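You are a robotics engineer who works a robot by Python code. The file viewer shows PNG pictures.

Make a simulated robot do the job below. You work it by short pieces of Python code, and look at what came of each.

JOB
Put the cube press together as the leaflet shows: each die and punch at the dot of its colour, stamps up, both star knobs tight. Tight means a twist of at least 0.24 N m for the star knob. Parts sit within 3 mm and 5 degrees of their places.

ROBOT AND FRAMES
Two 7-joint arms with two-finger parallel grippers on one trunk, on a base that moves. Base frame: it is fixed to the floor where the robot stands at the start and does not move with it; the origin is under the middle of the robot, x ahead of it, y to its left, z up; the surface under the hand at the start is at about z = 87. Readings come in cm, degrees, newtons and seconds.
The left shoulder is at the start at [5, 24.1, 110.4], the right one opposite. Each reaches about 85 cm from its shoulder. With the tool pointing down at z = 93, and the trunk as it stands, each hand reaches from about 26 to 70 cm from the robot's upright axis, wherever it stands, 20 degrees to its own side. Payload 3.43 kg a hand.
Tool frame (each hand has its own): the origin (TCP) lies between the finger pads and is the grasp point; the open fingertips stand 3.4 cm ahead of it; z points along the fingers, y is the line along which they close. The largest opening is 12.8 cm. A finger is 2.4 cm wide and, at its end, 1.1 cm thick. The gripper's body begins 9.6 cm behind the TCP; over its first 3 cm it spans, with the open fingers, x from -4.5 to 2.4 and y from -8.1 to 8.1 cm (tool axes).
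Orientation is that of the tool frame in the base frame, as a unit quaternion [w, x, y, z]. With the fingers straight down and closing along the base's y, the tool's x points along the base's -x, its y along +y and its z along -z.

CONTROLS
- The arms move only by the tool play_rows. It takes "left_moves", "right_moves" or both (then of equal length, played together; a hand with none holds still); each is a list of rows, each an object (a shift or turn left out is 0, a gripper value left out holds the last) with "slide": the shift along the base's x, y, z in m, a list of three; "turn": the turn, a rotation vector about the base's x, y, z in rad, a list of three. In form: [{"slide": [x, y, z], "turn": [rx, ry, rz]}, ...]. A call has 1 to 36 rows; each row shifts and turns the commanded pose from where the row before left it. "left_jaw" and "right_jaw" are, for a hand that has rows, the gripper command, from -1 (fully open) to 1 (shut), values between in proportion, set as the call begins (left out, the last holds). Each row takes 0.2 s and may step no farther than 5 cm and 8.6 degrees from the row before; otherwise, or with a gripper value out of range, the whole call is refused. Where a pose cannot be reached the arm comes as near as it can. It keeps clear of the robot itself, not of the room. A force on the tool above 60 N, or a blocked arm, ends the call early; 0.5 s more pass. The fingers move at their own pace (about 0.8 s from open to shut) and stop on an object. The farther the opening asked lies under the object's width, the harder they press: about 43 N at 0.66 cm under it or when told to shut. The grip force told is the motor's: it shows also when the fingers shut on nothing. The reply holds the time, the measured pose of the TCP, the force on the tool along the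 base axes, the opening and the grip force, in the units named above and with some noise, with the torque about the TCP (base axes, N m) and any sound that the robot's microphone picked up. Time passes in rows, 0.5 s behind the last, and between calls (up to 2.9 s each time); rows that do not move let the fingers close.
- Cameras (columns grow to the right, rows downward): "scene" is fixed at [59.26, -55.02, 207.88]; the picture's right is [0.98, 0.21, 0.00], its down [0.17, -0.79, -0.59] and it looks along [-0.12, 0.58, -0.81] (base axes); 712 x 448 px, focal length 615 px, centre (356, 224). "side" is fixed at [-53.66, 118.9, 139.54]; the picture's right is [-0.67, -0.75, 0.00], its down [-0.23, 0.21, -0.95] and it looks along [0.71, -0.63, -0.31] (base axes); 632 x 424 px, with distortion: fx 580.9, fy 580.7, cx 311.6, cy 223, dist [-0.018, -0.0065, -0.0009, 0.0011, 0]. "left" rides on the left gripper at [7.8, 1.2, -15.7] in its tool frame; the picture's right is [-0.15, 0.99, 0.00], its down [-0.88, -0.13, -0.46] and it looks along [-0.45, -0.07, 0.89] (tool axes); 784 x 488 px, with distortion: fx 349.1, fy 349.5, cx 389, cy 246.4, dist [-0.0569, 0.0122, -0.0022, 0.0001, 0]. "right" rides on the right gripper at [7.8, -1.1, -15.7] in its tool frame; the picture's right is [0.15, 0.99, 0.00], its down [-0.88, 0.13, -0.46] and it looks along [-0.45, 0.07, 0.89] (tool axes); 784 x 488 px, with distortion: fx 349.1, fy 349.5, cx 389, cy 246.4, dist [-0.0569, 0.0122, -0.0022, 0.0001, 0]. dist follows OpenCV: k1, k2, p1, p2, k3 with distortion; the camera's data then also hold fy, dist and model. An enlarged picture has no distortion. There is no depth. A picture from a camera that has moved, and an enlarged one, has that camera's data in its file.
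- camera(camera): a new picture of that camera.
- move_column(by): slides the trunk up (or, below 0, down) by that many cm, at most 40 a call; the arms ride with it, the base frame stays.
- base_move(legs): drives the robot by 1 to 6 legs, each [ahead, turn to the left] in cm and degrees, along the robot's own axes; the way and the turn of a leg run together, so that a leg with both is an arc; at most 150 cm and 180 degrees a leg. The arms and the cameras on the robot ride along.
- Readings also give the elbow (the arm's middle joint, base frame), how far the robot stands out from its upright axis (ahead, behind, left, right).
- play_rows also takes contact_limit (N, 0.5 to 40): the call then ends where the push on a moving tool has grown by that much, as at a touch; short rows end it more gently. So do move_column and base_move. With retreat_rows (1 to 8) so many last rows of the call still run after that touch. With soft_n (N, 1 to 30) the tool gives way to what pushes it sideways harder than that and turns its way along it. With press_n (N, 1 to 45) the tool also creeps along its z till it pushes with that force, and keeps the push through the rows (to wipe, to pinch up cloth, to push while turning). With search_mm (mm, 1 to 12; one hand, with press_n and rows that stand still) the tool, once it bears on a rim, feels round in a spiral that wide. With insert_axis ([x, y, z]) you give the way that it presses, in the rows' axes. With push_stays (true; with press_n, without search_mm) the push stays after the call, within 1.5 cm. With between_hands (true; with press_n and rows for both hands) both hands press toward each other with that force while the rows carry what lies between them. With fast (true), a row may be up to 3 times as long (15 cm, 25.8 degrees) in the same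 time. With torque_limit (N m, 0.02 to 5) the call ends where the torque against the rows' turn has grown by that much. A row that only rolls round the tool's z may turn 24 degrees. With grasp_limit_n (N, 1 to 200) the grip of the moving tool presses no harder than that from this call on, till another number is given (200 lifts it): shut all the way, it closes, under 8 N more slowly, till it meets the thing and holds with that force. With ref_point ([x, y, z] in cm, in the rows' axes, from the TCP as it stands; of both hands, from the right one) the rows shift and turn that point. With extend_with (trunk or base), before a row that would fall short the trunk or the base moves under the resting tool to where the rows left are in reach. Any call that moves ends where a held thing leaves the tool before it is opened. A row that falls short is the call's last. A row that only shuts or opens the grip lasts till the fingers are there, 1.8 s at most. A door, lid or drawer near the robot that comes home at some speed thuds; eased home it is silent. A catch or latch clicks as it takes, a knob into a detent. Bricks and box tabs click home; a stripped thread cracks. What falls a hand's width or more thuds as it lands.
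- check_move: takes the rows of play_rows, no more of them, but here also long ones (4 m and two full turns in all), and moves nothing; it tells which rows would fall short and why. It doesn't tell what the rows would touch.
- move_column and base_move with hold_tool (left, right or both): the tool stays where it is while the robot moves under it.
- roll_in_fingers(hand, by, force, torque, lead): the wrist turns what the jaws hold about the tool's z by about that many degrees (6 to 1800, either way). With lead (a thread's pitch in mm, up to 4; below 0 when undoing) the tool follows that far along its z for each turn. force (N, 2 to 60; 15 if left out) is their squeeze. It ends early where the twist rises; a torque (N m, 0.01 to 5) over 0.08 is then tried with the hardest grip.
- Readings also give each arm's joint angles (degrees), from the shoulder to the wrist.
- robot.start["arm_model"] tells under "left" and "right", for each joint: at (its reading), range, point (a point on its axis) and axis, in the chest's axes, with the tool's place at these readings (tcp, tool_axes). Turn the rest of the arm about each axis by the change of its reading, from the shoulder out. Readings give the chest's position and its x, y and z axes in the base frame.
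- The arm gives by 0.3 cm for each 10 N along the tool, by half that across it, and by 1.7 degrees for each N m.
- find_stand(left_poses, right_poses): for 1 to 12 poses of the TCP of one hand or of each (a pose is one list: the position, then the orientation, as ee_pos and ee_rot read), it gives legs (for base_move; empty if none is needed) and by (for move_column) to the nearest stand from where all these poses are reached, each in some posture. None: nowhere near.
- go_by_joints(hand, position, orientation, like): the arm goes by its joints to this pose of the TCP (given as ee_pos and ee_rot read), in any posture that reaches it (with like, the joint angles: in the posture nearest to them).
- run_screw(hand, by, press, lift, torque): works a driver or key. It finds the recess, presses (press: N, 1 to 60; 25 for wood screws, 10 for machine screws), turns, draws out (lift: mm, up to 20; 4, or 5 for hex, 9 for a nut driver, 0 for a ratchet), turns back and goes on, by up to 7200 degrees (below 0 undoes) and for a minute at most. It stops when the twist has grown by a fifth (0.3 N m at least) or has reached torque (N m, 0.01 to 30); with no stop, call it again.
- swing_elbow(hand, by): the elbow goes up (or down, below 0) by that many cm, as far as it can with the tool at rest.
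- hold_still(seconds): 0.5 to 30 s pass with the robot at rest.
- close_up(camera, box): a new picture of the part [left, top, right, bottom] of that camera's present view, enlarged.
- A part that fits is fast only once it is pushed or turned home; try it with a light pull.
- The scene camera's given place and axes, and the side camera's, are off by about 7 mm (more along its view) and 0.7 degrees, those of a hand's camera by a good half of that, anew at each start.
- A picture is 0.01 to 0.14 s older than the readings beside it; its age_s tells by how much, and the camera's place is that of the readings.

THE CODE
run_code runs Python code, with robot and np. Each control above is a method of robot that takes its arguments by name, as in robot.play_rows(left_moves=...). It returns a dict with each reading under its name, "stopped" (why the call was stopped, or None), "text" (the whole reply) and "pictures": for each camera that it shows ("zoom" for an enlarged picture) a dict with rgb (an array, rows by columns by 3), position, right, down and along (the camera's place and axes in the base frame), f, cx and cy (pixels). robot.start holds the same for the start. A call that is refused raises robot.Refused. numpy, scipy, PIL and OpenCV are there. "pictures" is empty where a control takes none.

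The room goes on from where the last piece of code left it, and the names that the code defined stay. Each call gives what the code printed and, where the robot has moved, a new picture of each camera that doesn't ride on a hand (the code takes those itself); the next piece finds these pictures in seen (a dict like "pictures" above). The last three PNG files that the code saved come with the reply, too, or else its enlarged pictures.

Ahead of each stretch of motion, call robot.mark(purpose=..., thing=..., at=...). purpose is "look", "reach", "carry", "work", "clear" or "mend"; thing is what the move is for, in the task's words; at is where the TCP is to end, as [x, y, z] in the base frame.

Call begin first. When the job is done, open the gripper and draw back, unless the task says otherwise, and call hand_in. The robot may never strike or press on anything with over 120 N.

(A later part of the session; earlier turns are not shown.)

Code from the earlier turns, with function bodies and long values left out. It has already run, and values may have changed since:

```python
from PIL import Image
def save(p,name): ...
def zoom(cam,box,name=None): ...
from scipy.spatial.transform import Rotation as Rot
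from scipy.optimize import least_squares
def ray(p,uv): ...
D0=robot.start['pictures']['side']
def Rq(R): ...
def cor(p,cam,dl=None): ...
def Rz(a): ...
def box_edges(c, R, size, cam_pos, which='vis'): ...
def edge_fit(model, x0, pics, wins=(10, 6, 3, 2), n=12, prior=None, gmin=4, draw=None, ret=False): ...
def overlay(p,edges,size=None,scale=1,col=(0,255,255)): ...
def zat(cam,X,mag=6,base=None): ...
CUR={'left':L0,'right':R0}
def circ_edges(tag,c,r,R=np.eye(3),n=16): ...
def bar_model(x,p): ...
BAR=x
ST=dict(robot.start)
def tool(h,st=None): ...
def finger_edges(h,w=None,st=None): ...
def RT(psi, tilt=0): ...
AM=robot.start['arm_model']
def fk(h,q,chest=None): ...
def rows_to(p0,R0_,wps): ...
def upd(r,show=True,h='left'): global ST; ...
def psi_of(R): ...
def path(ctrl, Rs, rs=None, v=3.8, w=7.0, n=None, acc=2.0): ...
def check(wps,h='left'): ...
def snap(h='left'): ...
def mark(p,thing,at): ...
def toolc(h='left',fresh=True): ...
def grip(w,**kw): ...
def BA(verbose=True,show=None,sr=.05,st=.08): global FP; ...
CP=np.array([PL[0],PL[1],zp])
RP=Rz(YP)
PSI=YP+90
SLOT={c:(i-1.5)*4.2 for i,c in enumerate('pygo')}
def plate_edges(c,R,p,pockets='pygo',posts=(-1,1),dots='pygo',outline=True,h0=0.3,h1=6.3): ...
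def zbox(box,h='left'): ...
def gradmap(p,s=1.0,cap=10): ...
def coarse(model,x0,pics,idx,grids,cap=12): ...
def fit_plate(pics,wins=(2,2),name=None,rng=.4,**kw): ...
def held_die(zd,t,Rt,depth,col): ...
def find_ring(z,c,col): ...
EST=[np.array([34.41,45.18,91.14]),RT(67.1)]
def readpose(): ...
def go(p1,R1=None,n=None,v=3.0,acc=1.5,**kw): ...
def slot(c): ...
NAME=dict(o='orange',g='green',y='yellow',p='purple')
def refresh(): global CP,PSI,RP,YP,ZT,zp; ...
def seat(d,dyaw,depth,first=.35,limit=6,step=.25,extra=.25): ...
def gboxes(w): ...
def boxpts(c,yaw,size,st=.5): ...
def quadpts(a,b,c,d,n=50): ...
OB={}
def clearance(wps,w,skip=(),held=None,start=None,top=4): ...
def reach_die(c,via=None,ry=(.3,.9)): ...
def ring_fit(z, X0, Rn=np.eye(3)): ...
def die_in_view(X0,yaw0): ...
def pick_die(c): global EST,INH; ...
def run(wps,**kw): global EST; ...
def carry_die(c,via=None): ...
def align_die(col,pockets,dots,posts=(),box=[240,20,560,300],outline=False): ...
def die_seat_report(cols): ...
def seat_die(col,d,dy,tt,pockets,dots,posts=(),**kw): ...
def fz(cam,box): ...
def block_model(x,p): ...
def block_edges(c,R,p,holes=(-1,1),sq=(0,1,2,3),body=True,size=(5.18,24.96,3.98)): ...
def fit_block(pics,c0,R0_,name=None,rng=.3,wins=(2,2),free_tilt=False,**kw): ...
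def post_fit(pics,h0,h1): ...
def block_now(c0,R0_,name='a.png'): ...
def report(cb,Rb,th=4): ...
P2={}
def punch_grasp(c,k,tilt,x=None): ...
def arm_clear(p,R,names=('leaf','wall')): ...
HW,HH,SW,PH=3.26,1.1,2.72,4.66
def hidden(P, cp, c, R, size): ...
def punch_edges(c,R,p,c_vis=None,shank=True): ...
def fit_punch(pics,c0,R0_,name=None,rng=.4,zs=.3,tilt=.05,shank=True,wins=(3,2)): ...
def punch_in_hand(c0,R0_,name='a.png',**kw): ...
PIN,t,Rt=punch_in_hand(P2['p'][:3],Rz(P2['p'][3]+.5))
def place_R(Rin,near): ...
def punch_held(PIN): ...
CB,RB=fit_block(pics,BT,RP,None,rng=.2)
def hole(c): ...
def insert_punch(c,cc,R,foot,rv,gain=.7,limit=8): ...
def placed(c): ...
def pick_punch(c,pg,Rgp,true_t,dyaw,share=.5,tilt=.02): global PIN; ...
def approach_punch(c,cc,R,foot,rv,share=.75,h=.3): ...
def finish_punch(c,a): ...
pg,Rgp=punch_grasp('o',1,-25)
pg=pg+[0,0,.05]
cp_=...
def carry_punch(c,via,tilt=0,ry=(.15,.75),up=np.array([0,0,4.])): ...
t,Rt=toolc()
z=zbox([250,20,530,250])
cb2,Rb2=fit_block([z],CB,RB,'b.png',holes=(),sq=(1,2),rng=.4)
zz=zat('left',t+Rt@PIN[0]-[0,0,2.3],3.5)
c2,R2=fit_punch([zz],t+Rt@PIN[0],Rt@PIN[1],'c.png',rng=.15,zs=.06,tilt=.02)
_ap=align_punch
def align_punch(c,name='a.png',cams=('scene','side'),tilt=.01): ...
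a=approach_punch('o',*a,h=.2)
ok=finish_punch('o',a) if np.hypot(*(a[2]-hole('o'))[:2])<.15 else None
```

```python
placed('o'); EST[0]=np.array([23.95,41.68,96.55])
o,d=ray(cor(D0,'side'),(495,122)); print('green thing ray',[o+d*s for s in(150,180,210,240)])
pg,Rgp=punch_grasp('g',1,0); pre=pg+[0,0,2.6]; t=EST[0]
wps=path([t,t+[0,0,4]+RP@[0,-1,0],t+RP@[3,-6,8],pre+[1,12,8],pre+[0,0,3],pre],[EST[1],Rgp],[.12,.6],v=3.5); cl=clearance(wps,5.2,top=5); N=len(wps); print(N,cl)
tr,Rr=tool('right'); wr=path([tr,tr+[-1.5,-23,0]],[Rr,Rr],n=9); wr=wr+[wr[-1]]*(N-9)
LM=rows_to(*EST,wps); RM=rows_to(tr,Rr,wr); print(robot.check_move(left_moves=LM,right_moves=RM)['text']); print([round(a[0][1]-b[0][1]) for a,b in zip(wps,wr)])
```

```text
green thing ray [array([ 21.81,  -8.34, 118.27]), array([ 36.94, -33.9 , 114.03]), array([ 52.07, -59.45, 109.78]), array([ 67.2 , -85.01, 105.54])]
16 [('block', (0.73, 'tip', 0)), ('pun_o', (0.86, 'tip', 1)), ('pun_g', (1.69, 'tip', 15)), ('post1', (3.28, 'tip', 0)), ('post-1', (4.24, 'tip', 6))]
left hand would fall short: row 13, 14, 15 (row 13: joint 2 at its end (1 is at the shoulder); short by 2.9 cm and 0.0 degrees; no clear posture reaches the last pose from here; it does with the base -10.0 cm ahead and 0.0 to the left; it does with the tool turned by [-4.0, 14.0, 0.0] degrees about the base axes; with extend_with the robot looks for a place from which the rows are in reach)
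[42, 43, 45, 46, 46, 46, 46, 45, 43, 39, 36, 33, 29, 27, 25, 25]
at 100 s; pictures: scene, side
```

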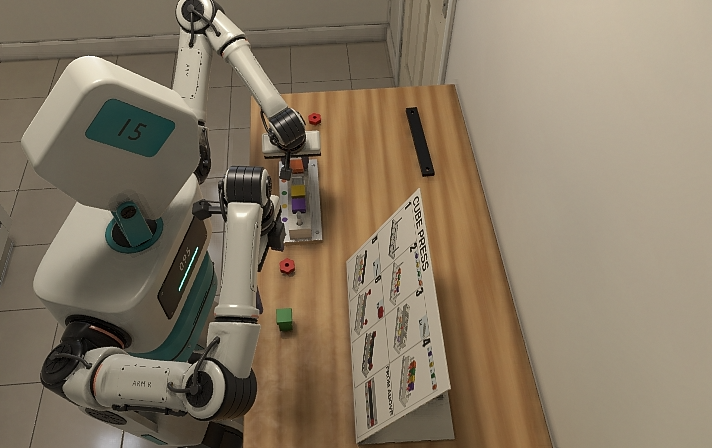

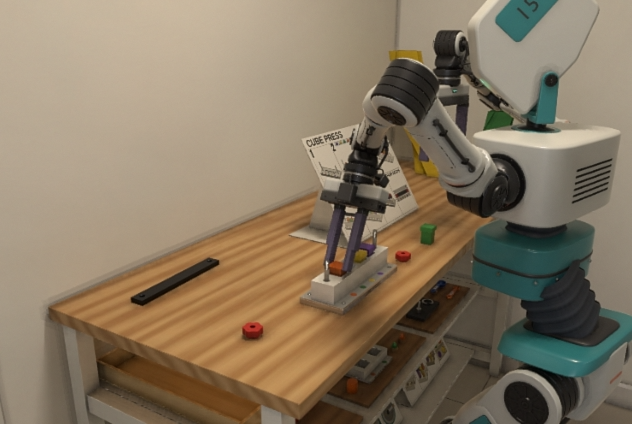

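```python
def plan_green(k,tilt):
    pg,Rgp=punch_grasp('g',k,tilt); pre=pg-Rgp[:,2]*3.2; t=EST[0]
    wps=path([t,t+[0,0,4]+RP@[0,-1,0],t+RP@[4,-6,8],pre+[1,11,7],pre-Rgp[:,2]*3,pre],[EST[1],Rgp],[.12,.75],v=3.5); N=len(wps)
    wr=path([tr,tr+[-1.5,-23,0]],[Rr,Rr],n=9); wr=wr+[wr[-1]]*(N-9)
    inh=Rgp.T@(P2['g'][:3]-pg); Rpl=RT(PSI,tilt); ppl=hole('g')+[0,0,1.75]-Rpl@inh
    more=[(pg,Rgp),(pg+[0,3,7],Rgp),(ppl+[0,0,8],Rpl),(ppl,Rpl)]
    txt=robot.check_move(left_moves=rows_to(*EST,wps+more),right_moves=rows_to(tr,Rr,wr+[wr[-1]]*4))['text']
    print(k,tilt,N,txt,clearance(wps+more[:1],5.2,top=3),clearance([(ppl,Rpl)],3.25,start=(ppl+[0,0,4],Rpl),top=3)); return pg,Rgp,wps,wr
for k,tilt in((1,0),(1,20),(1,30),(1,40),(0,0)): plan_green(k,tilt)
```

```text
1 0 16 left hand would fall short: row 13, 14, 15, 16, 17, 18 (row 13: joint 2 at its end (1 is at the shoulder); short by 2.8 cm and 0.0 degrees; another posture of the arm reaches the last pose; with extend_with the robot looks for a place from which the rows are in reach) [('block', (0.73, 'tip', 0)), ('pun_o', (0.83, 'tip', 1)), ('pun_g', (0.95, 'tip', 16))] [('block', (0.54, 'tip', 0)), ('pun_o', (1.35, 'tip', 0)), ('pun_y', (1.35, 'tip', 0))]
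1 20 15 every row is in reach [('block', (0.74, 'tip', 0)), ('pun_o', (0.84, 'tip', 1)), ('pun_g', (0.95, 'tip', 15))] [('block', (0.42, 'tip', 0)), ('pun_y', (0.98, 'tip', 0)), ('pun_o', (1.27, 'tip', 0))]
1 30 15 every row is in reach [('block', (0.73, 'tip', 0)), ('pun_o', (0.83, 'tip', 1)), ('pun_g', (0.95, 'tip', 15))] [('block', (0.32, 'tip', 0)), ('pun_y', (0.89, 'tip', 0)), ('pun_o', (1.16, 'tip', 0))]
1 40 16 left hand would fall short: row 13, 14, 15, 16, 17, 18, 19 (row 13: joint 4 at its end (1 is at the shoulder); short by 1.2 cm and 0.0 degrees; another posture of the arm reaches the last pose; with extend_with the robot looks for a place from which the rows are in reach) [('block', (0.73, 'tip', 0)), ('pun_o', (0.83, 'tip', 1)), ('pun_g', (0.95, 'tip', 16))] [('block', (0.4, 'tip', 0)), ('pun_y', (0.81, 'tip', 0)), ('pun_o', (0.97, 'tip', 0))]
0 0 20 left hand would fall short: row 17, 18, 19, 20, 21, 22, 23 (row 17: joint 2 at its end (1 is at the shoulder); short by 2.3 cm and 0.0 degrees; another posture of the arm reaches the last pose; with extend_with the robot looks for a place from which the rows are in reach) [('block', (0.74, 'tip', 0)), ('pun_o', (0.84, 'tip', 1)), ('pun_g', (0.95, 'tip', 20))] [('block', (0.54, 'tip', 0)), ('pun_o', (1.35, 'tip', 0)), ('pun_y', (1.35, 'tip', 0))]
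at 100 s; pictures: scene, side
```

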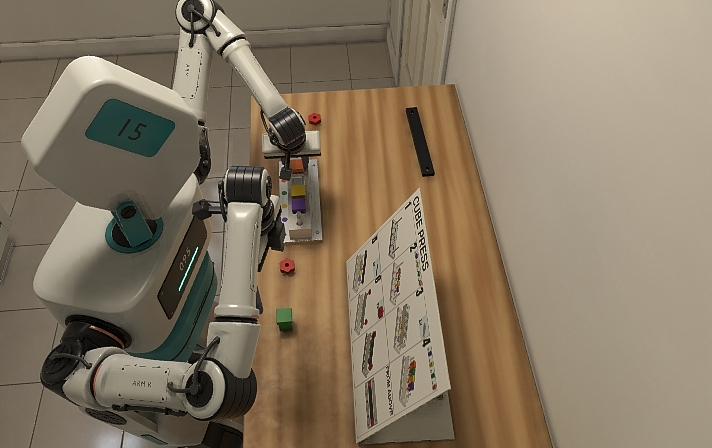

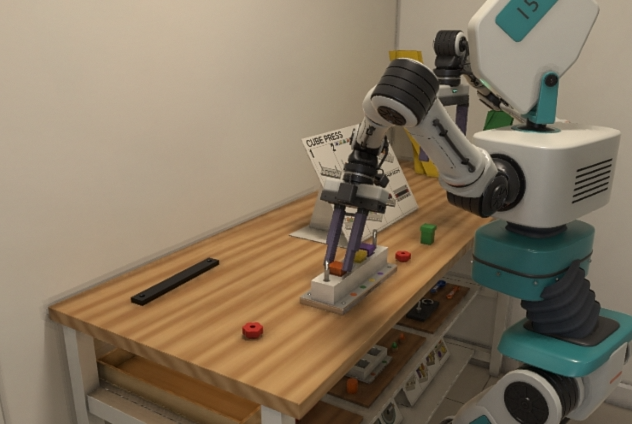

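```python
pg,Rgp,wps,wr=plan_green(1,25); pg=pg+[0,0,.05]
mark('clear','orange punch',EST[0]+[0,0,3]); grip(5.2)
mark('reach','green punch',pg)
r=upd(robot.play_rows(left_moves=rows_to(*EST,wps),right_moves=rows_to(tr,Rr,wr))); assert r['stopped'] is None
EST=[np.array(wps[-1][0]),wps[-1][1]]; print(ST['left_elbow'],ST['left_joint angles'],ST['right_ee_pos'],ST['right_elbow'])
t,Rt=toolc(); save(CUR['left'],'b.png'); z=zat('left',P2['g'][:3]-[0,0,2],4); cp_,Rp_=fit_punch([z],P2['g'][:3],Rz(P2['g'][3]),'a.png',tilt=.02)
print('toolc',t,'est',EST[0],'=> true tcp',t-(cp_-P2['g'][:3]))
```

```text
1 25 15 every row is in reach [('block', (0.74, 'tip', 0)), ('pun_o', (0.83, 'tip', 1)), ('pun_g', (0.95, 'tip', 15))] [('block', (0.37, 'tip', 0)), ('pun_y', (0.93, 'tip', 0)), ('pun_o', (1.22, 'tip', 0))]
t 100.7 stopped None | pos [23.93 41.68 96.62] psi 105.79 z [-0.11  0.41 -0.91] F [0.0, 0.7, 0.4] T [0.01, -0.02, -0.01] w 5.18 gf 0.1
  extra {'left_mean force': [0.32, 0.04, 0.47], 'right_mean force': [0.23, -0.07, 0.08], "left joints allow a turn about the tool's z of": [140.0, -210.0]}
t 104.1 stopped None | pos [30.49  4.83 96.54] psi 107.47 z [ 0.13 -0.4  -0.91] F [-0.3, 0.4, 0.5] T [0.01, -0.01, 0.01] w 5.18 gf 0.1
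  extra {"left joints allow a turn about the tool's z of": [190.0, -160.0], "right joints allow a turn about the tool's z of": [290.0, -60.0]}
[21.06, 39.91, 132.19] [-33.4, 146.9, 51.4, 137.9, -61.5, 34.8, 9.9] [29.04, -22.47, 112.68] [19.72, -47.96, 123.6]
punch offset [0.175, -0.028, 0.183, -0.0, 0.0, -0.365] res 0.30 54
toolc [30.68  4.79 96.58] est [30.64  4.8  96.72] => true tcp [30.51  4.82 96.4 ]
at 104 s; pictures: scene, side, b.png, a.png
```

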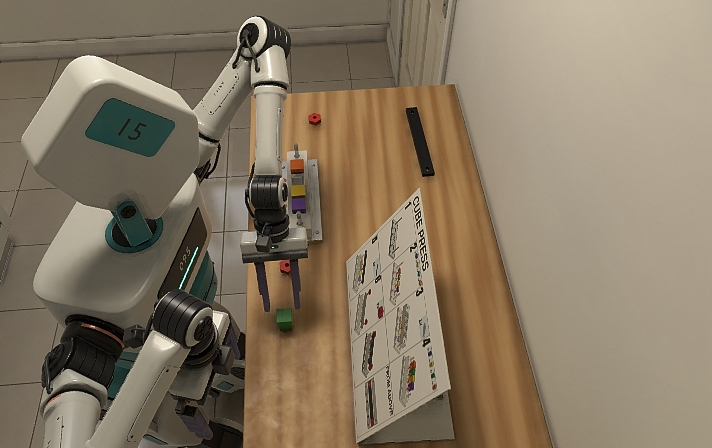

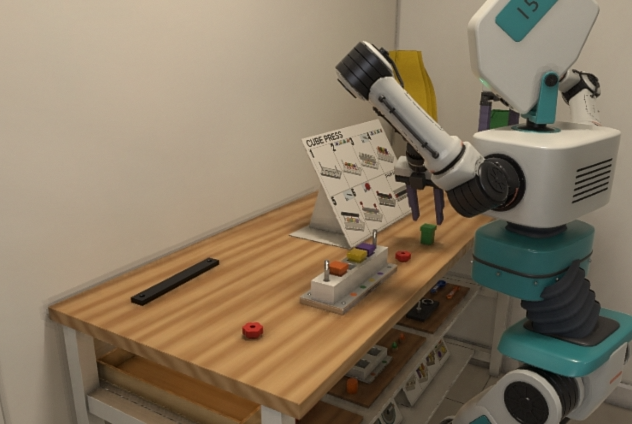

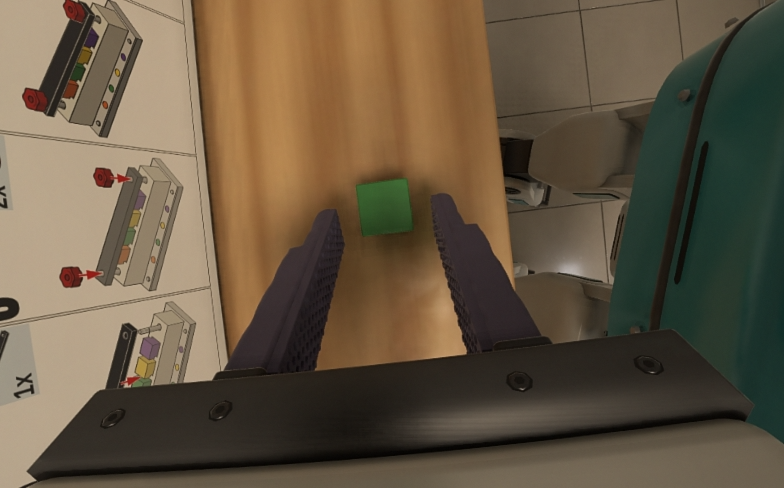

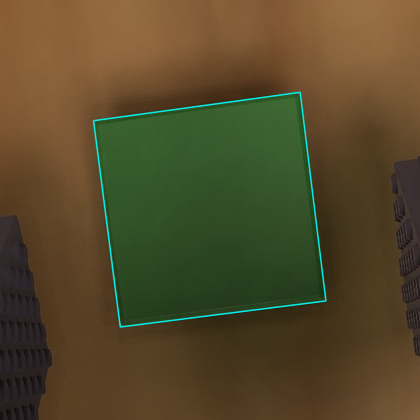

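```python
zl=zoom('left',[0,0,260,300]); Image.fromarray(zl['rgb']).rotate(-90,expand=True).save('c.png')
pick_punch('g',pg,Rgp,t-(cp_-P2['g'][:3])+[0,0,.12],-.2,share=.6)
carry_punch('g',lambda t,g:[t+[0,8,9],g+RP@[2,-7,5]],tilt=25,up=np.array([0,1,4.]))
a=align_punch('g')
```

```text
t 105.2 stopped None | pos [31.06  3.51 93.91] psi 107.38 z [ 0.13 -0.4  -0.91] F [-0.3, 0.6, -0.6] T [-0.03, -0.03, -0.02] w 5.18 gf 0.0
  extra {"left joints allow a turn about the tool's z of": [190.0, -150.0]}
   read [31.07  3.53 93.87] - est [0.03 0.02 0.  ] rot [ 0.27 -0.25  0.24]
t 106.3 stopped None | pos [31.06  3.46 93.9 ] psi 107.38 z [ 0.13 -0.4  -0.91] F [0.3, 0.2, 0.9] T [0.02, -0.02, 0.01] w 3.21 gf 33.0
  extra {'left_mean force': [-0.43, -0.03, 0.01], 'right_mean force': [0.03, -0.07, -0.1], "left joints allow a turn about the tool's z of": [190.0, -150.0]}
punch offset [0.035, -0.049, 0.088, -0.0, 0.0, 0.751] res 0.46 48
in hand [-0.04  0.01  2.28] [31.07  3.5  93.83]
15 [('post-1', (0.76, 'held', 8)), ('pun_y', (0.78, 'held', 13)), ('block', (0.79, 'held', 14)), ('pun_o', (1.05, 'held', 14)), ('pun_p', (3.29, 'held', 11))] every row is in reach
t 109.7 stopped None | pos [ 24.51  39.61 100.44] psi 106.22 z [ 0.13 -0.4  -0.91] F [-0.2, -0.9, -0.4] T [0.04, -0.01, 0.0] w 3.21 gf 32.9
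  extra {"left joints allow a turn about the tool's z of": [120.0, -220.0]}
   read [ 24.5   39.58 100.4 ] - est [-0.11  0.05  0.33] rot [ 0.04 -0.31  0.13]
punch offset [-0.13, -0.037, 0.224, 0.001, 0.0, 1.729] res 0.40 274
foot rel hole (plate axes) [-0.135, 0.004, 1.024] head [-0.135, 0.014, 5.684] rot needed [ 0.11  0.04 -1.66]
at 110 s; pictures: scene, side, c.png, b.png, a.png
```

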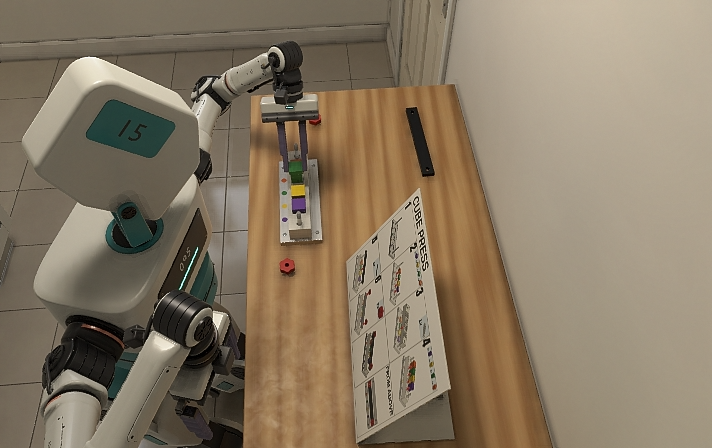

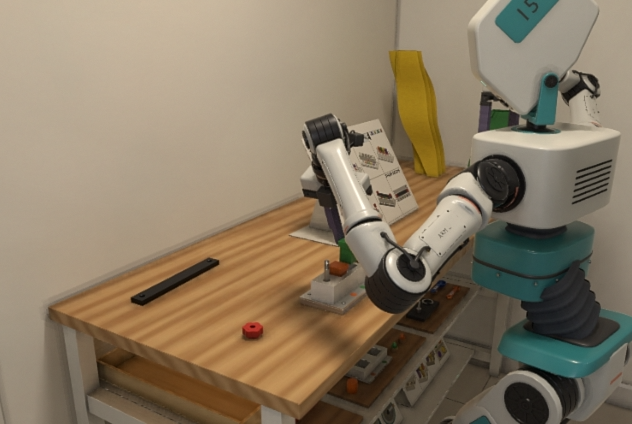

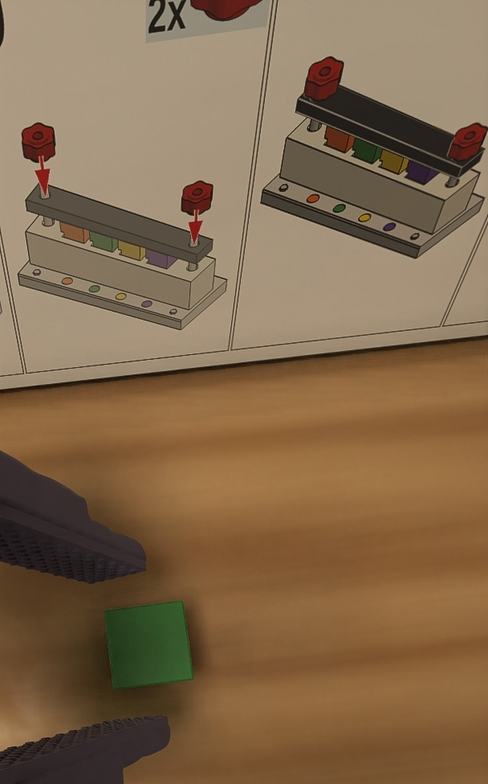

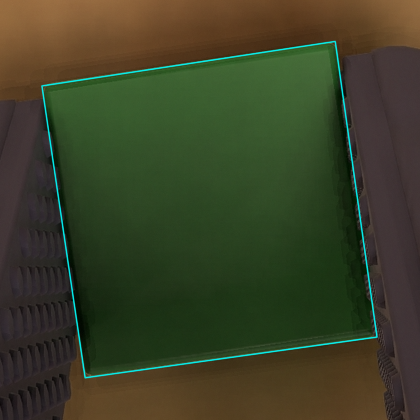

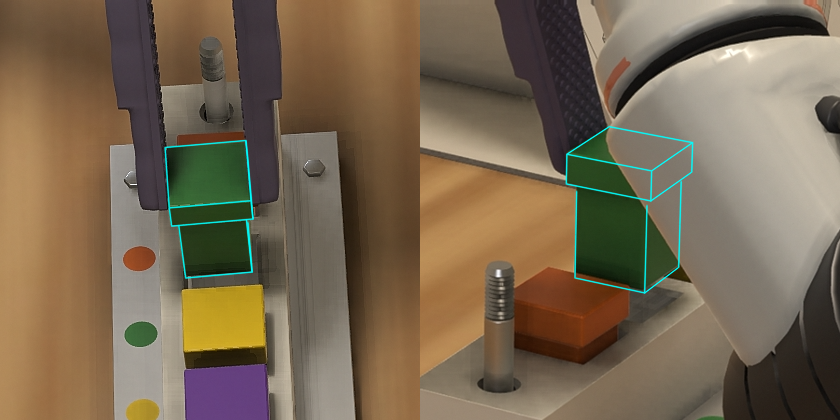

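```python
E=np.array(ST['left_elbow']); print(E,ST['left_joint angles'],'n of elbow',RP.T@E, ST['chest position']); 
p=snap(); save(p,'a.png')
t,Rt=toolc(fresh=False); zz=zat('left',t+Rt@PIN[0],4); c2,R2=fit_punch([zz],t+Rt@PIN[0],Rt@PIN[1],'b.png',rng=.15,zs=.06,tilt=.02,shank=False)
print('yaw in hand pic',np.degrees(np.arctan2(R2[1,0],R2[0,0])),'psi',psi_of(Rt),'block',np.degrees(np.arctan2(RB[1,0],RB[0,0])))
save(fz('side',[290,180,500,350]),'c.png')
```

```text
[ -0.64  53.35 102.36] [-37.7, 67.6, 77.4, 124.5, -61.5, 114.2, -45.1] n of elbow [ 14.6   51.32 102.36] [-0.02, 0.01, 110.4]
punch offset [0.004, -0.004, -0.01, -0.0, 0.0, -0.074] res 0.36 49
yaw in hand pic 16.499708897114093 psi 105.98880172361126 block 16.63440470643362
at 110 s; pictures: a.png, b.png, c.png
```

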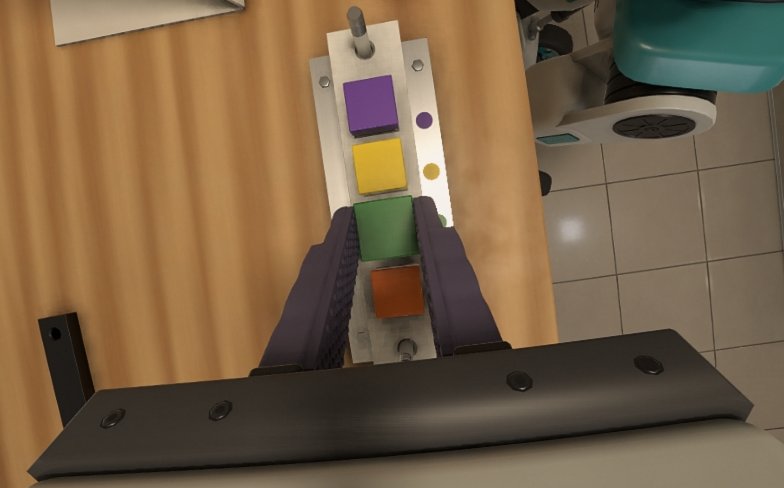

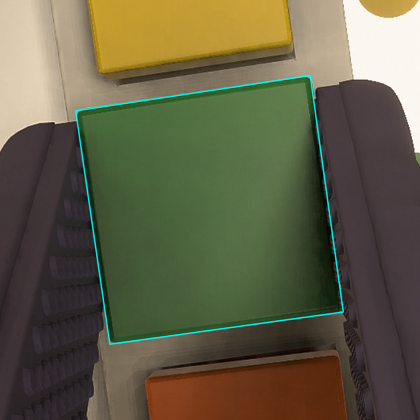

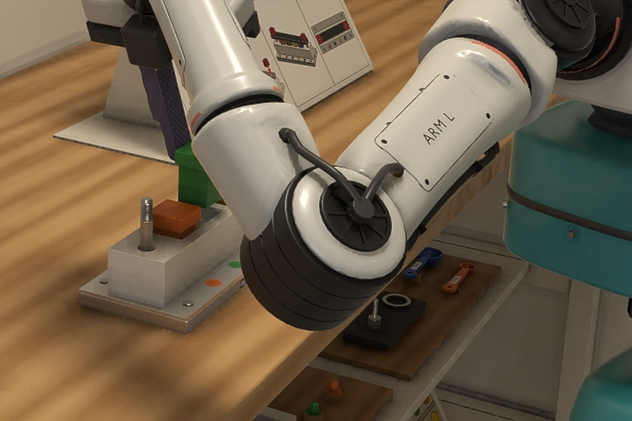

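```python
mark('carry','green punch',EST[0]-[0,0,3.7])
r=upd(robot.swing_elbow(hand='left',by=20)); print(ST['left_elbow'],ST['left_joint angles'])
print(readpose()[0],EST[0]); a=align_punch('g')
```

```text
t 110.8 stopped None | pos [ 24.55  39.58 100.49] psi 106.22 z [ 0.13 -0.4  -0.91] F [0.0, -0.2, -0.6] T [0.0, -0.04, -0.02] w 3.21 gf 32.5
  extra {'left hand out of reach, approached as far as the arm can': 'row 1'}
[-3.43, 53.77, 106.0] [-62.0, 68.3, 94.8, 124.5, -58.6, 106.0, -50.0]
[ 24.54  39.55 100.45] [ 24.6   39.53 100.07]
punch offset [-0.073, -0.057, 0.252, -0.0, 0.0, 1.374] res 0.48 308
foot rel hole (plate axes) [-0.087, -0.031, 1.052] head [-0.087, -0.021, 5.712] rot needed [ 0.11  0.03 -1.3 ]
at 111 s; pictures: scene, side, a.png
```

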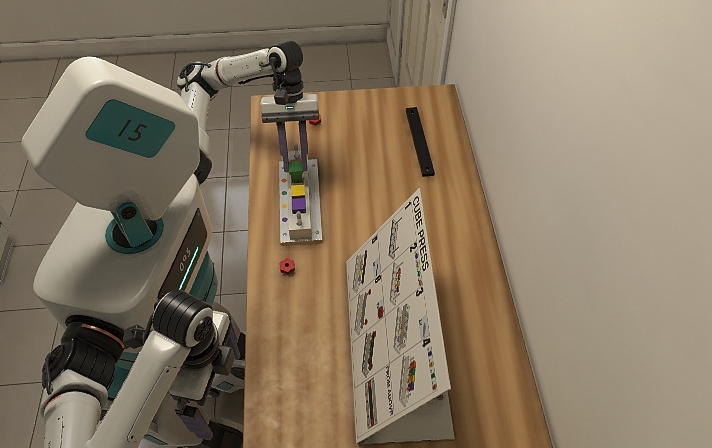

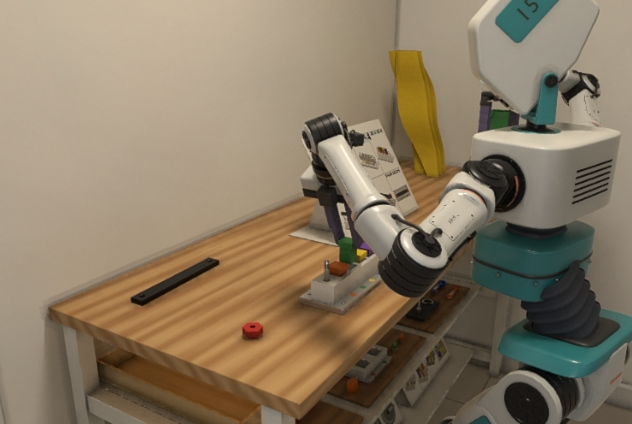

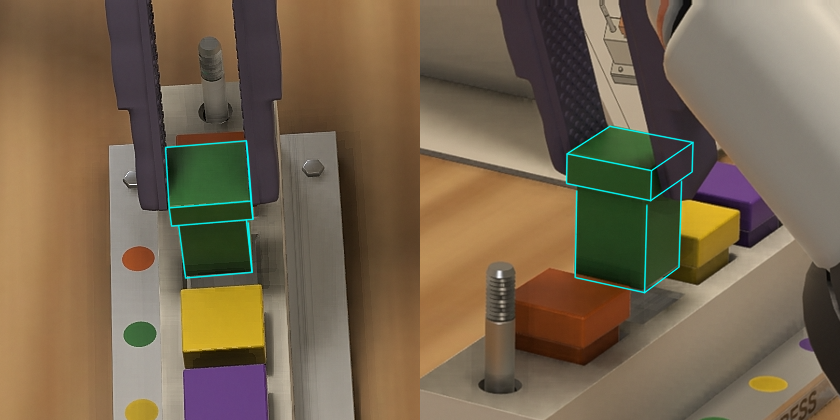

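```python
EST[0]=np.array([24.54,39.52,100.35])
insert_punch('g',a[0],a[1],a[2],a[3]*[1,1,.15]); print(ST['left_elbow'],ST['left_joint angles'])
a=align_punch('g')
```

```text
t 113.5 stopped stopped in row 10 (left hand): the force on the tool changed by as much as was asked; the commanded pose now lies on the row's line, as far along as the tool got | pos [24.7  39.47 96.51] psi 105.57 z [ 0.12 -0.4  -0.91] F [0.9, -0.1, 1.2] T [0.0, 0.04, -0.01] w 3.21 gf 32.4
  extra {"left joints allow a turn about the tool's z of": [120.0, -220.0], 'stopped in row 10 (left hand)': "the force on the tool changed by as much as was asked; the commanded pose now lies on the row's line, as far along as the tool got"}
   read [24.7  39.53 96.43] - est [0. 0. 0.] rot [-0.   -0.53 -0.13]
expected seat z 96.39
[-4.31, 52.77, 103.23] [-51.1, 63.5, 79.8, 127.0, -66.0, 105.6, -53.1]
punch offset [-0.036, 0.038, -0.065, 0.0, -0.002, 2.34] res 0.77 207
foot rel hole (plate axes) [0.06, 0.022, -2.91] head [0.06, 0.024, 1.75] rot needed [ 0.03  0.01 -2.07]
at 114 s; pictures: scene, side, a.png
```

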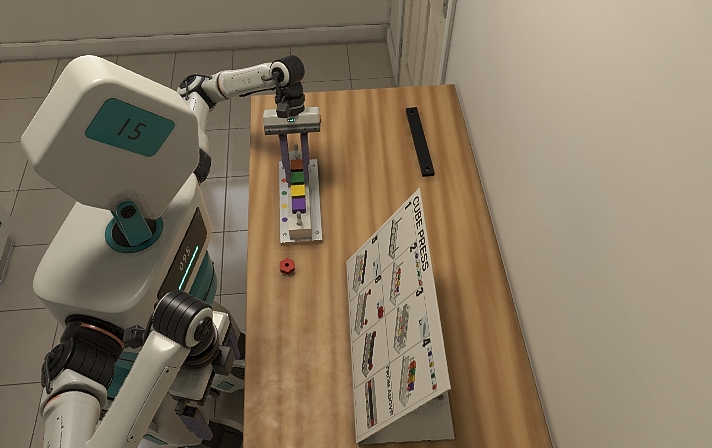

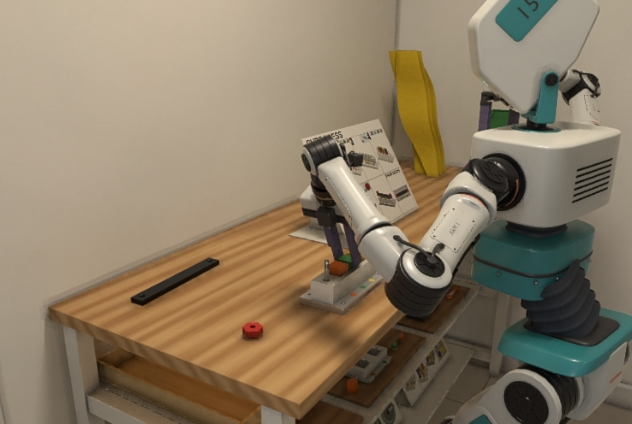

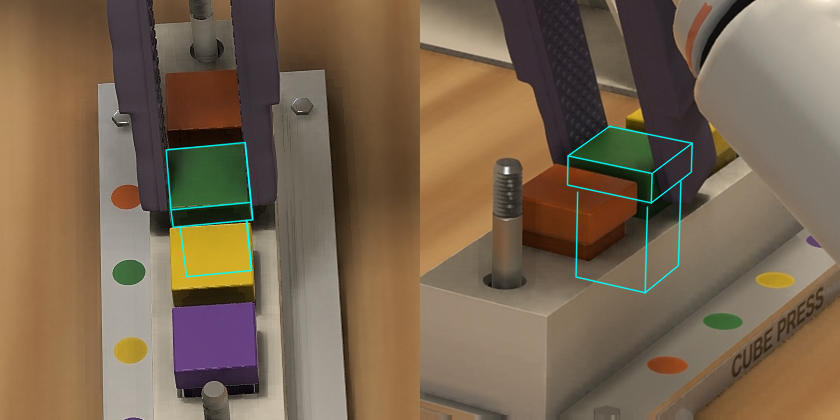

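```python
placed('g')
zF=fz('scene',[385,95,475,185]); zG=fz('side',[120,235,240,315])
x0=np.r_[BAR[:3]+[.2,.15,-.45],BAR[3],3.17,24.94,1.18]; x0=coarse(bar_model,x0,[zF,zG],(0,1,2),[np.arange(-.32,.33,.04)]*3)
x,e,n=edge_fit(bar_model,x0,[zF,zG],wins=(3,2),gmin=2); print('bar',x,e,n); BR2=x; OB['bar']=boxpts(x[:3],x[3],(3.2,25,1.2),1)
TB=-20; Rb_=RT(BR2[3]+90,TB); zt=Rb_[:,2]; hd=np.array([zt[0],zt[1],0]); hd/=np.linalg.norm(hd)
tip=np.array([BR2[0],BR2[1],BR2[2]-1.2+.17+1.2*np.sin(np.radians(20))])+hd*.35; pgb=tip-3.4*zt; print(pgb,arm_clear(pgb,Rb_)[:2])
LIM=np.array(AM['left']['range'])
def ik(p,R,q0,elbow=None,h='left',wq=.002):
    L=np.array(AM[h]['range'])
    def f(q):
        t,Rr,P=fk(h,q); r=list(t-p)+list(Rot.from_matrix(Rr@R.T).as_rotvec()*30)+list((q-q0)*wq)
        if elbow is not None: r.append((P[3][2]-elbow)*.1)
        return r
    s=least_squares(f,np.clip(q0,L[:,0]+1.1,L[:,1]-1.1),bounds=(L[:,0]+1,L[:,1]-1)); return s.x,np.linalg.norm(s.fun[:6])
q0=np.array(ST['left_joint angles']); lift=EST[0]+[0,0,6]+RP@[2,0,0]
qa,e=ik(lift,EST[1],q0); print(qa,e,fk('left',qa)[2][3])
for like in([-50,130,20,45,-60,70,-70],[100,45,-100,45,-60,70,-70]):
    qb,e=ik(pgb+[0,0,7]-hd*3,Rb_,np.array(like,float),elbow=119); print(qb,e)
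    for s in np.linspace(0,1,7):
        t,R,P=fk('left',qa+(qb-qa)*s); print('  ',t,R[:,2],'elbow',P[3])
```

```text
bar [52.03 63.46 88.21 19.03  3.16 24.94  1.17] 0.20636443270332439 168
[52.29 62.69 90.79] (array([ 54.92,  55.06, 112.96]), np.float64(58.8))
[-48.19  74.05  85.02 119.06 -59.43 110.62 -47.18] 0.0002183282435462766 [  0.17  54.49 105.9 ]
[-64.89 136.67  47.15  38.4  -79.39  91.99 -83.16] 0.0011717810547262912
   [ 26.61  40.1  102.43] [ 0.12 -0.4  -0.91] elbow [  0.17  54.49 105.9 ]
   [ 32.29  42.57 101.8 ] [ 0.06 -0.39 -0.92] elbow [  4.43  55.18 109.48]
   [ 37.67  45.3  100.  ] [ 0.01 -0.34 -0.94] elbow [  9.02  54.86 112.64]
   [42.39 48.53 97.76] [-0.04 -0.23 -0.97] elbow [ 13.75  53.55 115.25]
   [46.38 52.29 96.03] [-0.08 -0.08 -0.99] elbow [ 18.44  51.3  117.24]
   [49.88 56.3  95.8 ] [-0.11  0.11 -0.99] elbow [ 22.88  48.19 118.56]
   [53.27 59.85 97.78] [-0.11  0.32 -0.94] elbow [ 26.89  44.34 119.2 ]
[ 114.49   43.77 -130.56   38.43  -81.23   92.64  -83.04] 0.0005519169812751152
   [ 26.61  40.1  102.43] [ 0.12 -0.4  -0.91] elbow [  0.17  54.49 105.9 ]
   [31.39 41.16 97.09] [ 0.1  -0.62 -0.78] elbow [  2.72  53.62 100.91]
   [37.12 38.45 90.49] [ 0.01 -0.74 -0.67] elbow [ 8.31 52.19 97.5 ]
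   [42.46 34.1  84.66] [-0.13 -0.72 -0.68] elbow [15.65 50.28 97.47]
   [47.02 33.9  81.03] [-0.23 -0.53 -0.81] elbow [ 22.58  48.16 101.57]
   [51.74 42.9  83.31] [-0.21 -0.16 -0.96] elbow [ 26.87  46.15 109.25]
   [53.27 59.85 97.79] [-0.11  0.32 -0.94] elbow [ 26.86  44.48 118.95]
at 114 s; pictures: 474_zoom.png, 475_zoom.png
```

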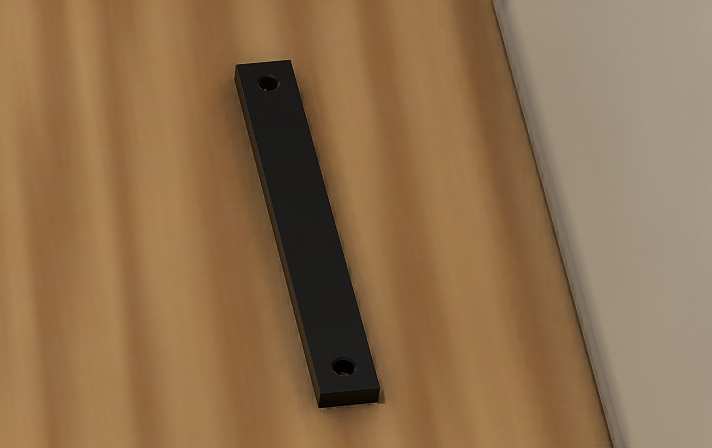

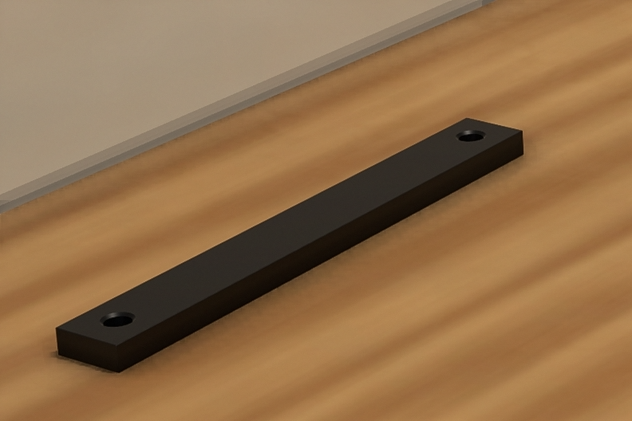

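```python
def bar_grasp(TB):
    R=RT(BR2[3]+90,TB); zt=R[:,2]; hd=np.array([zt[0],zt[1],0]); hd/=np.linalg.norm(hd); a=np.radians(abs(TB))
    tip=np.array([BR2[0],BR2[1],BR2[2]-1.2+.17+1.2*np.sin(a)])+hd*(.25+.6*np.sin(a)); return tip-3.4*zt,R
for TB in(-15,-20,-25,-30):
    p,R=bar_grasp(TB); q,e=ik(p,R,np.array([-55,135,20,45,-60,70,-70.]),wq=.0005); print(TB,p,q,round(e,3),fk('left',q)[2][3])
    Rpl=RT(PSI,TB); ppl=CP+[0,0,5.75+1.2]-Rpl@(R.T@(BR2[:3]-p))
    for dz in(0,3.5):
        q,e=ik(ppl+[0,0,dz],Rpl,np.array([10,120,0,138,-70,80,-30.]),wq=.0005); print('    place',ppl+[0,0,dz],q,round(e,3),fk('left',q)[2][3])
```

```text
-15 [52.18 63.01 90.77] [-65.   144.13   0.25  35.72 -30.48  73.27 -96.1 ] 0.065 [ 28.6   42.3  119.24]
    place [25.67 36.13 98.06] [  5.15 127.05   7.31 138.27 -62.69  84.33 -28.76] 0.0 [  5.26  48.73 129.41]
    place [ 25.67  36.13 101.56] [  8.82 128.63   9.89 134.9  -57.21  89.07 -32.21] 0.0 [  3.92  48.14 130.12]
-20 [52.26 62.79 90.79] [-65.   141.19  14.47  39.17 -50.69  74.98 -87.63] 0.0 [ 27.98  43.18 119.02]
    place [25.74 35.9  98.07] [ -0.9  132.68  11.72 138.48 -62.21  83.08 -25.86] 0.0 [  7.27  46.65 131.71]
    place [ 25.74  35.9  101.57] [  3.63 133.76  13.57 135.27 -56.95  88.07 -29.9 ] 0.0 [  5.54  46.2  132.29]
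-25 [52.33 62.58 90.77] [-65.   141.87  16.71  42.22 -58.13  75.12 -82.39] 0.0 [ 28.22  42.83 119.15]
    place [25.8  35.69 98.05] [ -6.05 138.29  15.21 138.44 -61.68  82.25 -22.96] 0.0 [  9.38  44.37 133.59]
    place [ 25.8   35.69 101.55] [ -0.93 138.86  16.59 135.45 -56.69  87.38 -27.51] 0.0 [  7.28  44.1  134.12]
-30 [52.4  62.37 90.72] [-65.   144.57  13.54  44.47 -59.81  74.19 -78.56] 0.0 [ 28.94  41.73 119.46]
    place [25.86 35.48 98.01] [-10.63 143.75  18.04 138.16 -61.13  81.86 -20.07] 0.0 [ 11.53  41.97 135.01]
    place [ 25.86  35.48 101.51] [ -5.09 143.87  19.1  135.45 -56.44  87.03 -25.05] 0.0 [  9.12  41.89 135.59]
at 114 s; pictures: none, as the robot has not moved
```

```python
pgb,Rb_=bar_grasp(-22); so=pgb-Rb_[:,2]*5.5
qb,e=ik(so,Rb_,np.array([-60,138,25,42,-62,82,-83.]),elbow=121); print(qb,e,fk('left',qb)[2][3])
t=EST[0]; wps=path([t,t+[0,0,4],t+[0,0,6.5]+RP@[2,0,0]],[EST[1],EST[1]],n=4); print(clearance(wps,5.2,top=3),check(wps))
sim=[fk('left',qa+(qb-qa)*s)[:2] for s in np.linspace(0,1,12)]; print(clearance(sim,5.2,start=sim[0],top=4),min(p[2] for p,R in sim))
mark('clear','green punch',wps[-1][0]); grip(5.2); run(wps); print(ST['left_elbow'],ST['left_joint angles'])
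qa=np.array(ST['left_joint angles']); sim=[fk('left',qa+(qb-qa)*s) for s in np.linspace(0,1,12)]; cl=clearance([s[:2] for s in sim],5.2,start=sim[0][:2],top=4); print(cl,[s[2][3][2].round() for s in sim])
if cl[0][1][0]>2:
    mark('reach','bar',pgb); r=upd(robot.go_by_joints(hand='left',position=[float(v) for v in so],orientation=Rq(Rb_),like=[float(v) for v in qb])); print(ST['left_elbow'],ST['left_joint angles'])
    EST=[so.copy(),Rb_]; t,R=readpose(); print(t-so,np.degrees(Rot.from_matrix(R@Rb_.T).as_rotvec())); save(CUR['left'],'a.png'); save(zat('side',CP+[0,0,5],5),'b.png')
```

```text
[-60.69 141.88  21.72  40.35 -59.85  82.45 -84.31] 0.0005813692124979376 [ 27.56  42.7  120.97]
[('block', (0.63, 'tip', 0)), ('pun_g', (0.72, 'tip', 1)), ('pun_y', (1.3, 'tip', 0))] every row is in reach
[('bar', (0.42, 'tip', 10)), ('pun_g', (3.71, 'tip', 2)), ('pun_y', (4.39, 'tip', 2)), ('pun_o', (4.56, 'tip', 2))] 91.0716294895108
t 114.0 stopped None | pos [24.7  39.47 96.5 ] psi 105.75 z [ 0.13 -0.4  -0.91] F [-1.1, 0.3, -0.5] T [0.03, 0.01, 0.01] w 5.2 gf 0.0
  extra {'left_mean force': [-0.05, -0.14, 0.51], 'right_mean force': [-0.09, 0.04, 0.12], "left joints allow a turn about the tool's z of": [120.0, -220.0]}
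t 115.2 stopped None | pos [ 26.4   40.21 102.96] psi 105.73 z [ 0.12 -0.4  -0.91] F [0.5, 0.2, 0.7] T [0.02, -0.01, 0.01] w 5.2 gf 0.1
  extra {"left joints allow a turn about the tool's z of": [120.0, -220.0]}
   read [ 26.5   40.25 102.99] - est [-0.11  0.14  0.06] rot [-0.05 -0.06 -0.11]
[0.24, 54.78, 106.28] [-47.1, 74.1, 84.8, 118.8, -59.2, 111.4, -46.9]
[('bar', (0.51, 'tip', 10)), ('pun_g', (4.02, 'tip', 2)), ('pun_y', (4.72, 'tip', 2)), ('pun_o', (4.75, 'tip', 2))] [np.float64(106.0), np.float64(108.0), np.float64(110.0), np.float64(112.0), np.float64(114.0), np.float64(115.0), np.float64(117.0), np.float64(118.0), np.float64(119.0), np.float64(120.0), np.float64(121.0), np.float64(121.0)]
at 115 s; pictures: scene, side
```

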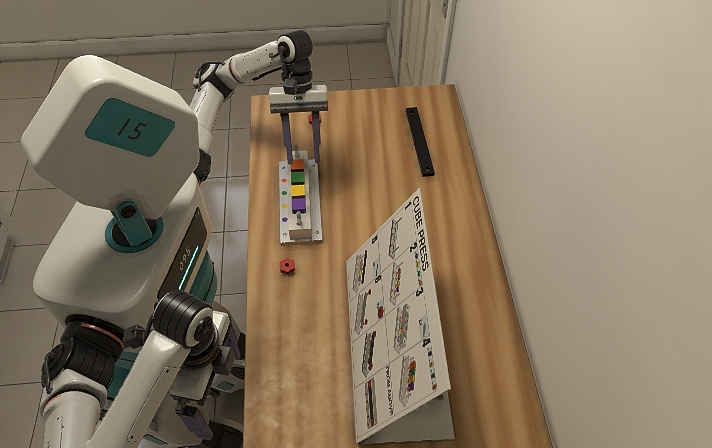

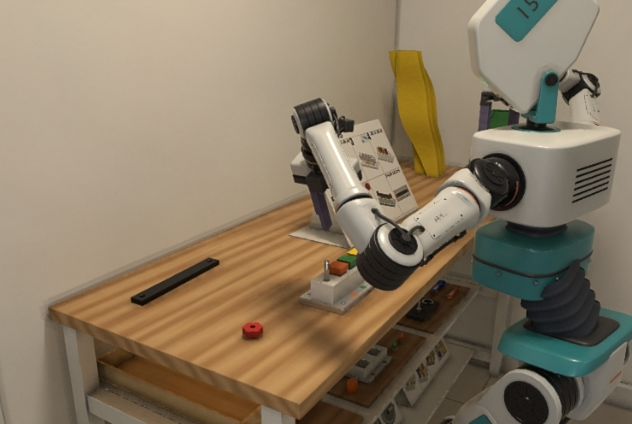

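```python
best=None
for off in([-1,-3,8],[-2,-4,9]):
  so=pgb+off
  for el in(118,120,122):
    qb,e=ik(so,Rb_,np.array([-62,138,40,42,-70,85,-83.]),elbow=el); sim=[fk('left',qa+(qb-qa)*s) for s in np.linspace(0,1,12)]; zmin=min(s[0][2] for s in sim)
    print(off,el,qb,round(e,3),fk('left',qb)[2][3],round(zmin,1))
    if e<.02 and (best is None or zmin>best[0]+.3): best=(zmin,so,qb,sim)
zmin,so,qb,sim=best; cl=clearance([s[:2] for s in sim],5.2,start=sim[0][:2],top=4); print(so,cl)
if cl[0][1][0]>3.5:
    mark('reach','bar',pgb); r=upd(robot.go_by_joints(hand='left',position=[float(v) for v in so],orientation=Rq(Rb_),like=[float(v) for v in qb])); print(ST['left_elbow'],ST['left_joint angles'])
    EST=[so.copy(),Rb_]; t,R=readpose(); print(t-so,np.degrees(Rot.from_matrix(R@Rb_.T).as_rotvec())); save(CUR['left'],'a.png'); save(zat('side',CP+[0,0,5],5),'b.png')
```

```text
[-1, -3, 8] 118 [-65.   129.54  60.57  49.21 -93.48  98.12 -77.92] 0.001 [ 24.5   46.94 118.45] 98.1
[-1, -3, 8] 120 [-60.27 131.74  48.55  49.2  -85.11  94.22 -77.98] 0.001 [ 24.54  46.27 120.07] 97.0
[-1, -3, 8] 122 [-55.57 135.42  34.21  49.2  -74.27  89.25 -78.88] 0.0 [ 24.78  45.1  122.  ] 95.4
[-2, -4, 9] 118 [-64.97 126.59  66.3   54.86 -97.58 102.13 -75.26] 0.001 [ 23.4   47.94 118.14] 99.5
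[-2, -4, 9] 120 [-58.87 128.78  52.96  54.85 -89.1   97.68 -75.  ] 0.001 [ 23.29  47.3  120.08] 98.4
[-2, -4, 9] 122 [-53.72 131.96  39.97  54.85 -80.16  92.95 -75.44] 0.001 [ 23.37  46.33 122.03] 97.0
[50.29 58.7  99.78] [('pun_g', (4.84, 'tip', 0)), ('pun_o', (4.86, 'tip', 2)), ('pun_y', (5.78, 'tip', 0)), ('block', (6.51, 'tip', 2))]
t 117.6 stopped None | pos [50.35 58.61 99.81] psi 109.19 z [-0.13  0.35 -0.93] F [0.2, 0.4, -0.1] T [-0.04, -0.01, 0.01] w 5.2 gf 0.1
[23.29, 47.64, 119.56] [-61.6, 127.7, 58.2, 54.8, -92.4, 99.3, -75.0]
[-0.01 -0.07  0.01] [-0.13  0.12  0.07]
at 118 s; pictures: scene, side, a.png, b.png
```

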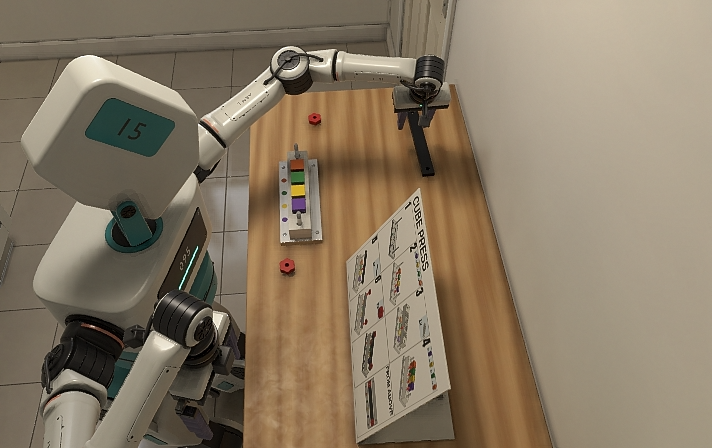

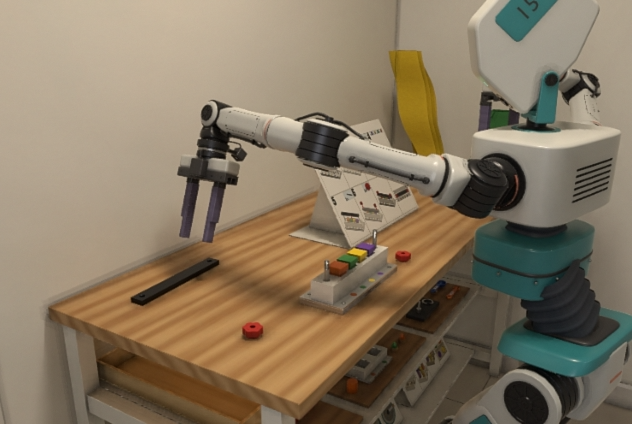

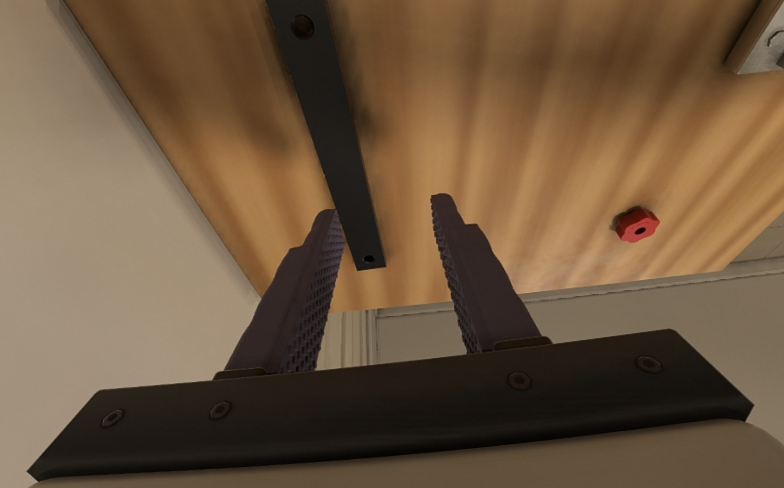

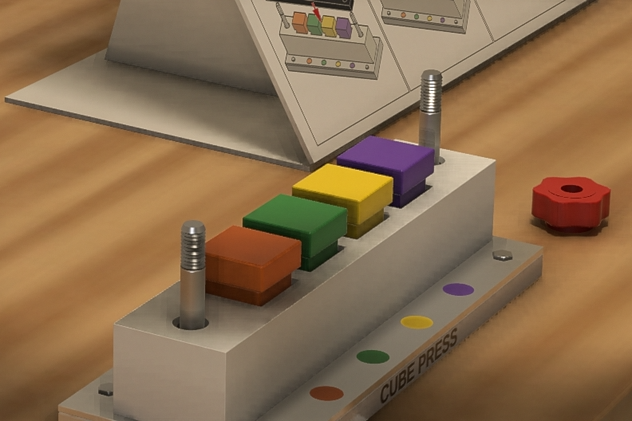

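```python
def bar_edges(c,R,p,holes=(-1,1),hr=.72):
    E=box_edges(c,R,(3.18,24.96,1.18),p['position'])
    for s in holes: E+=circ_edges('h%d'%s,c+R@[0,s*10.8,0],hr,R,10)
    return E
def fit_bar(pics,c0,R0_,name=None,rng=.32,zr=.32,tilt=.05,wins=(2,2),**kw):
    T=lambda x:(c0+x[:3],Rot.from_rotvec(np.radians(x[3:6])).as_matrix()@R0_)
    model=lambda x,p:bar_edges(*T(x),p,**kw); g=np.arange(-rng,rng+.01,.04)
    x0=coarse(model,np.zeros(6),pics,(0,1,2,5),(g,g,np.arange(-zr,zr+.01,.04),(-.6,-.3,0,.3,.6)),cap=5)
    x,e,n=edge_fit(model,x0,pics,wins=wins,gmin=1.2,prior=lambda x:np.r_[x[:3]/.3,x[3:5]/tilt,x[5]/1])
    print('bar offset',np.round(x,3).tolist(),'res %.2f'%e,n)
    if name: Image.fromarray(np.vstack([overlay(p,model(x,p))[:,:min(q['rgb'].shape[1] for q in pics)] for p in pics])).save(name)
    return T(x)
p1=pgb+[0,0,1.0]; wps=path([EST[0],pgb-Rb_[:,2]*2+[0,0,2.5],p1],[EST[1],Rb_],v=2.8); print(check(wps+[(pgb,Rb_)]),clearance(wps,5.2,top=2))
run(wps); print(ST['left_joint angles'])
t,Rt=toolc(); z=zbox([200,0,600,300]); c,R=fit_bar([z],BR2[:3],Rz(BR2[3]),'a.png',holes=(1,)); print('true tcp',t-(c-BR2[:3]),'est',EST[0])
z=zat('side',pgb-[0,0,2],6); z2=zat('scene',pgb-[0,0,2],6)
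Image.fromarray(np.hstack([overlay(q,finger_edges('left'),(500,600),scale=2) for q in(z,z2)])).save('b.png')
```

```text
every row is in reach [('bar', (1.0, 'tip', 5)), ('wall', (6.17, 'body', 5))]
t 119.1 stopped None | pos [52.24 62.8  91.74] psi 109.19 z [-0.13  0.35 -0.93] F [0.6, -0.4, 0.5] T [0.01, 0.01, -0.02] w 5.2 gf 0.0
  extra {"left joints allow a turn about the tool's z of": [90.0, -260.0]}
   read [52.3  62.76 91.74] - est [ 0.02  0.06 -0.04] rot [-0.07  0.08  0.01]
[-66.7, 137.2, 29.9, 40.1, -67.1, 79.9, -83.5]
bar offset [0.101, 0.032, -0.15, 0.0, 0.0, -0.126] res 0.12 27
true tcp [52.26 62.7  91.89] est [52.29 62.7  91.78]
at 119 s; pictures: scene, side, a.png, b.png
```

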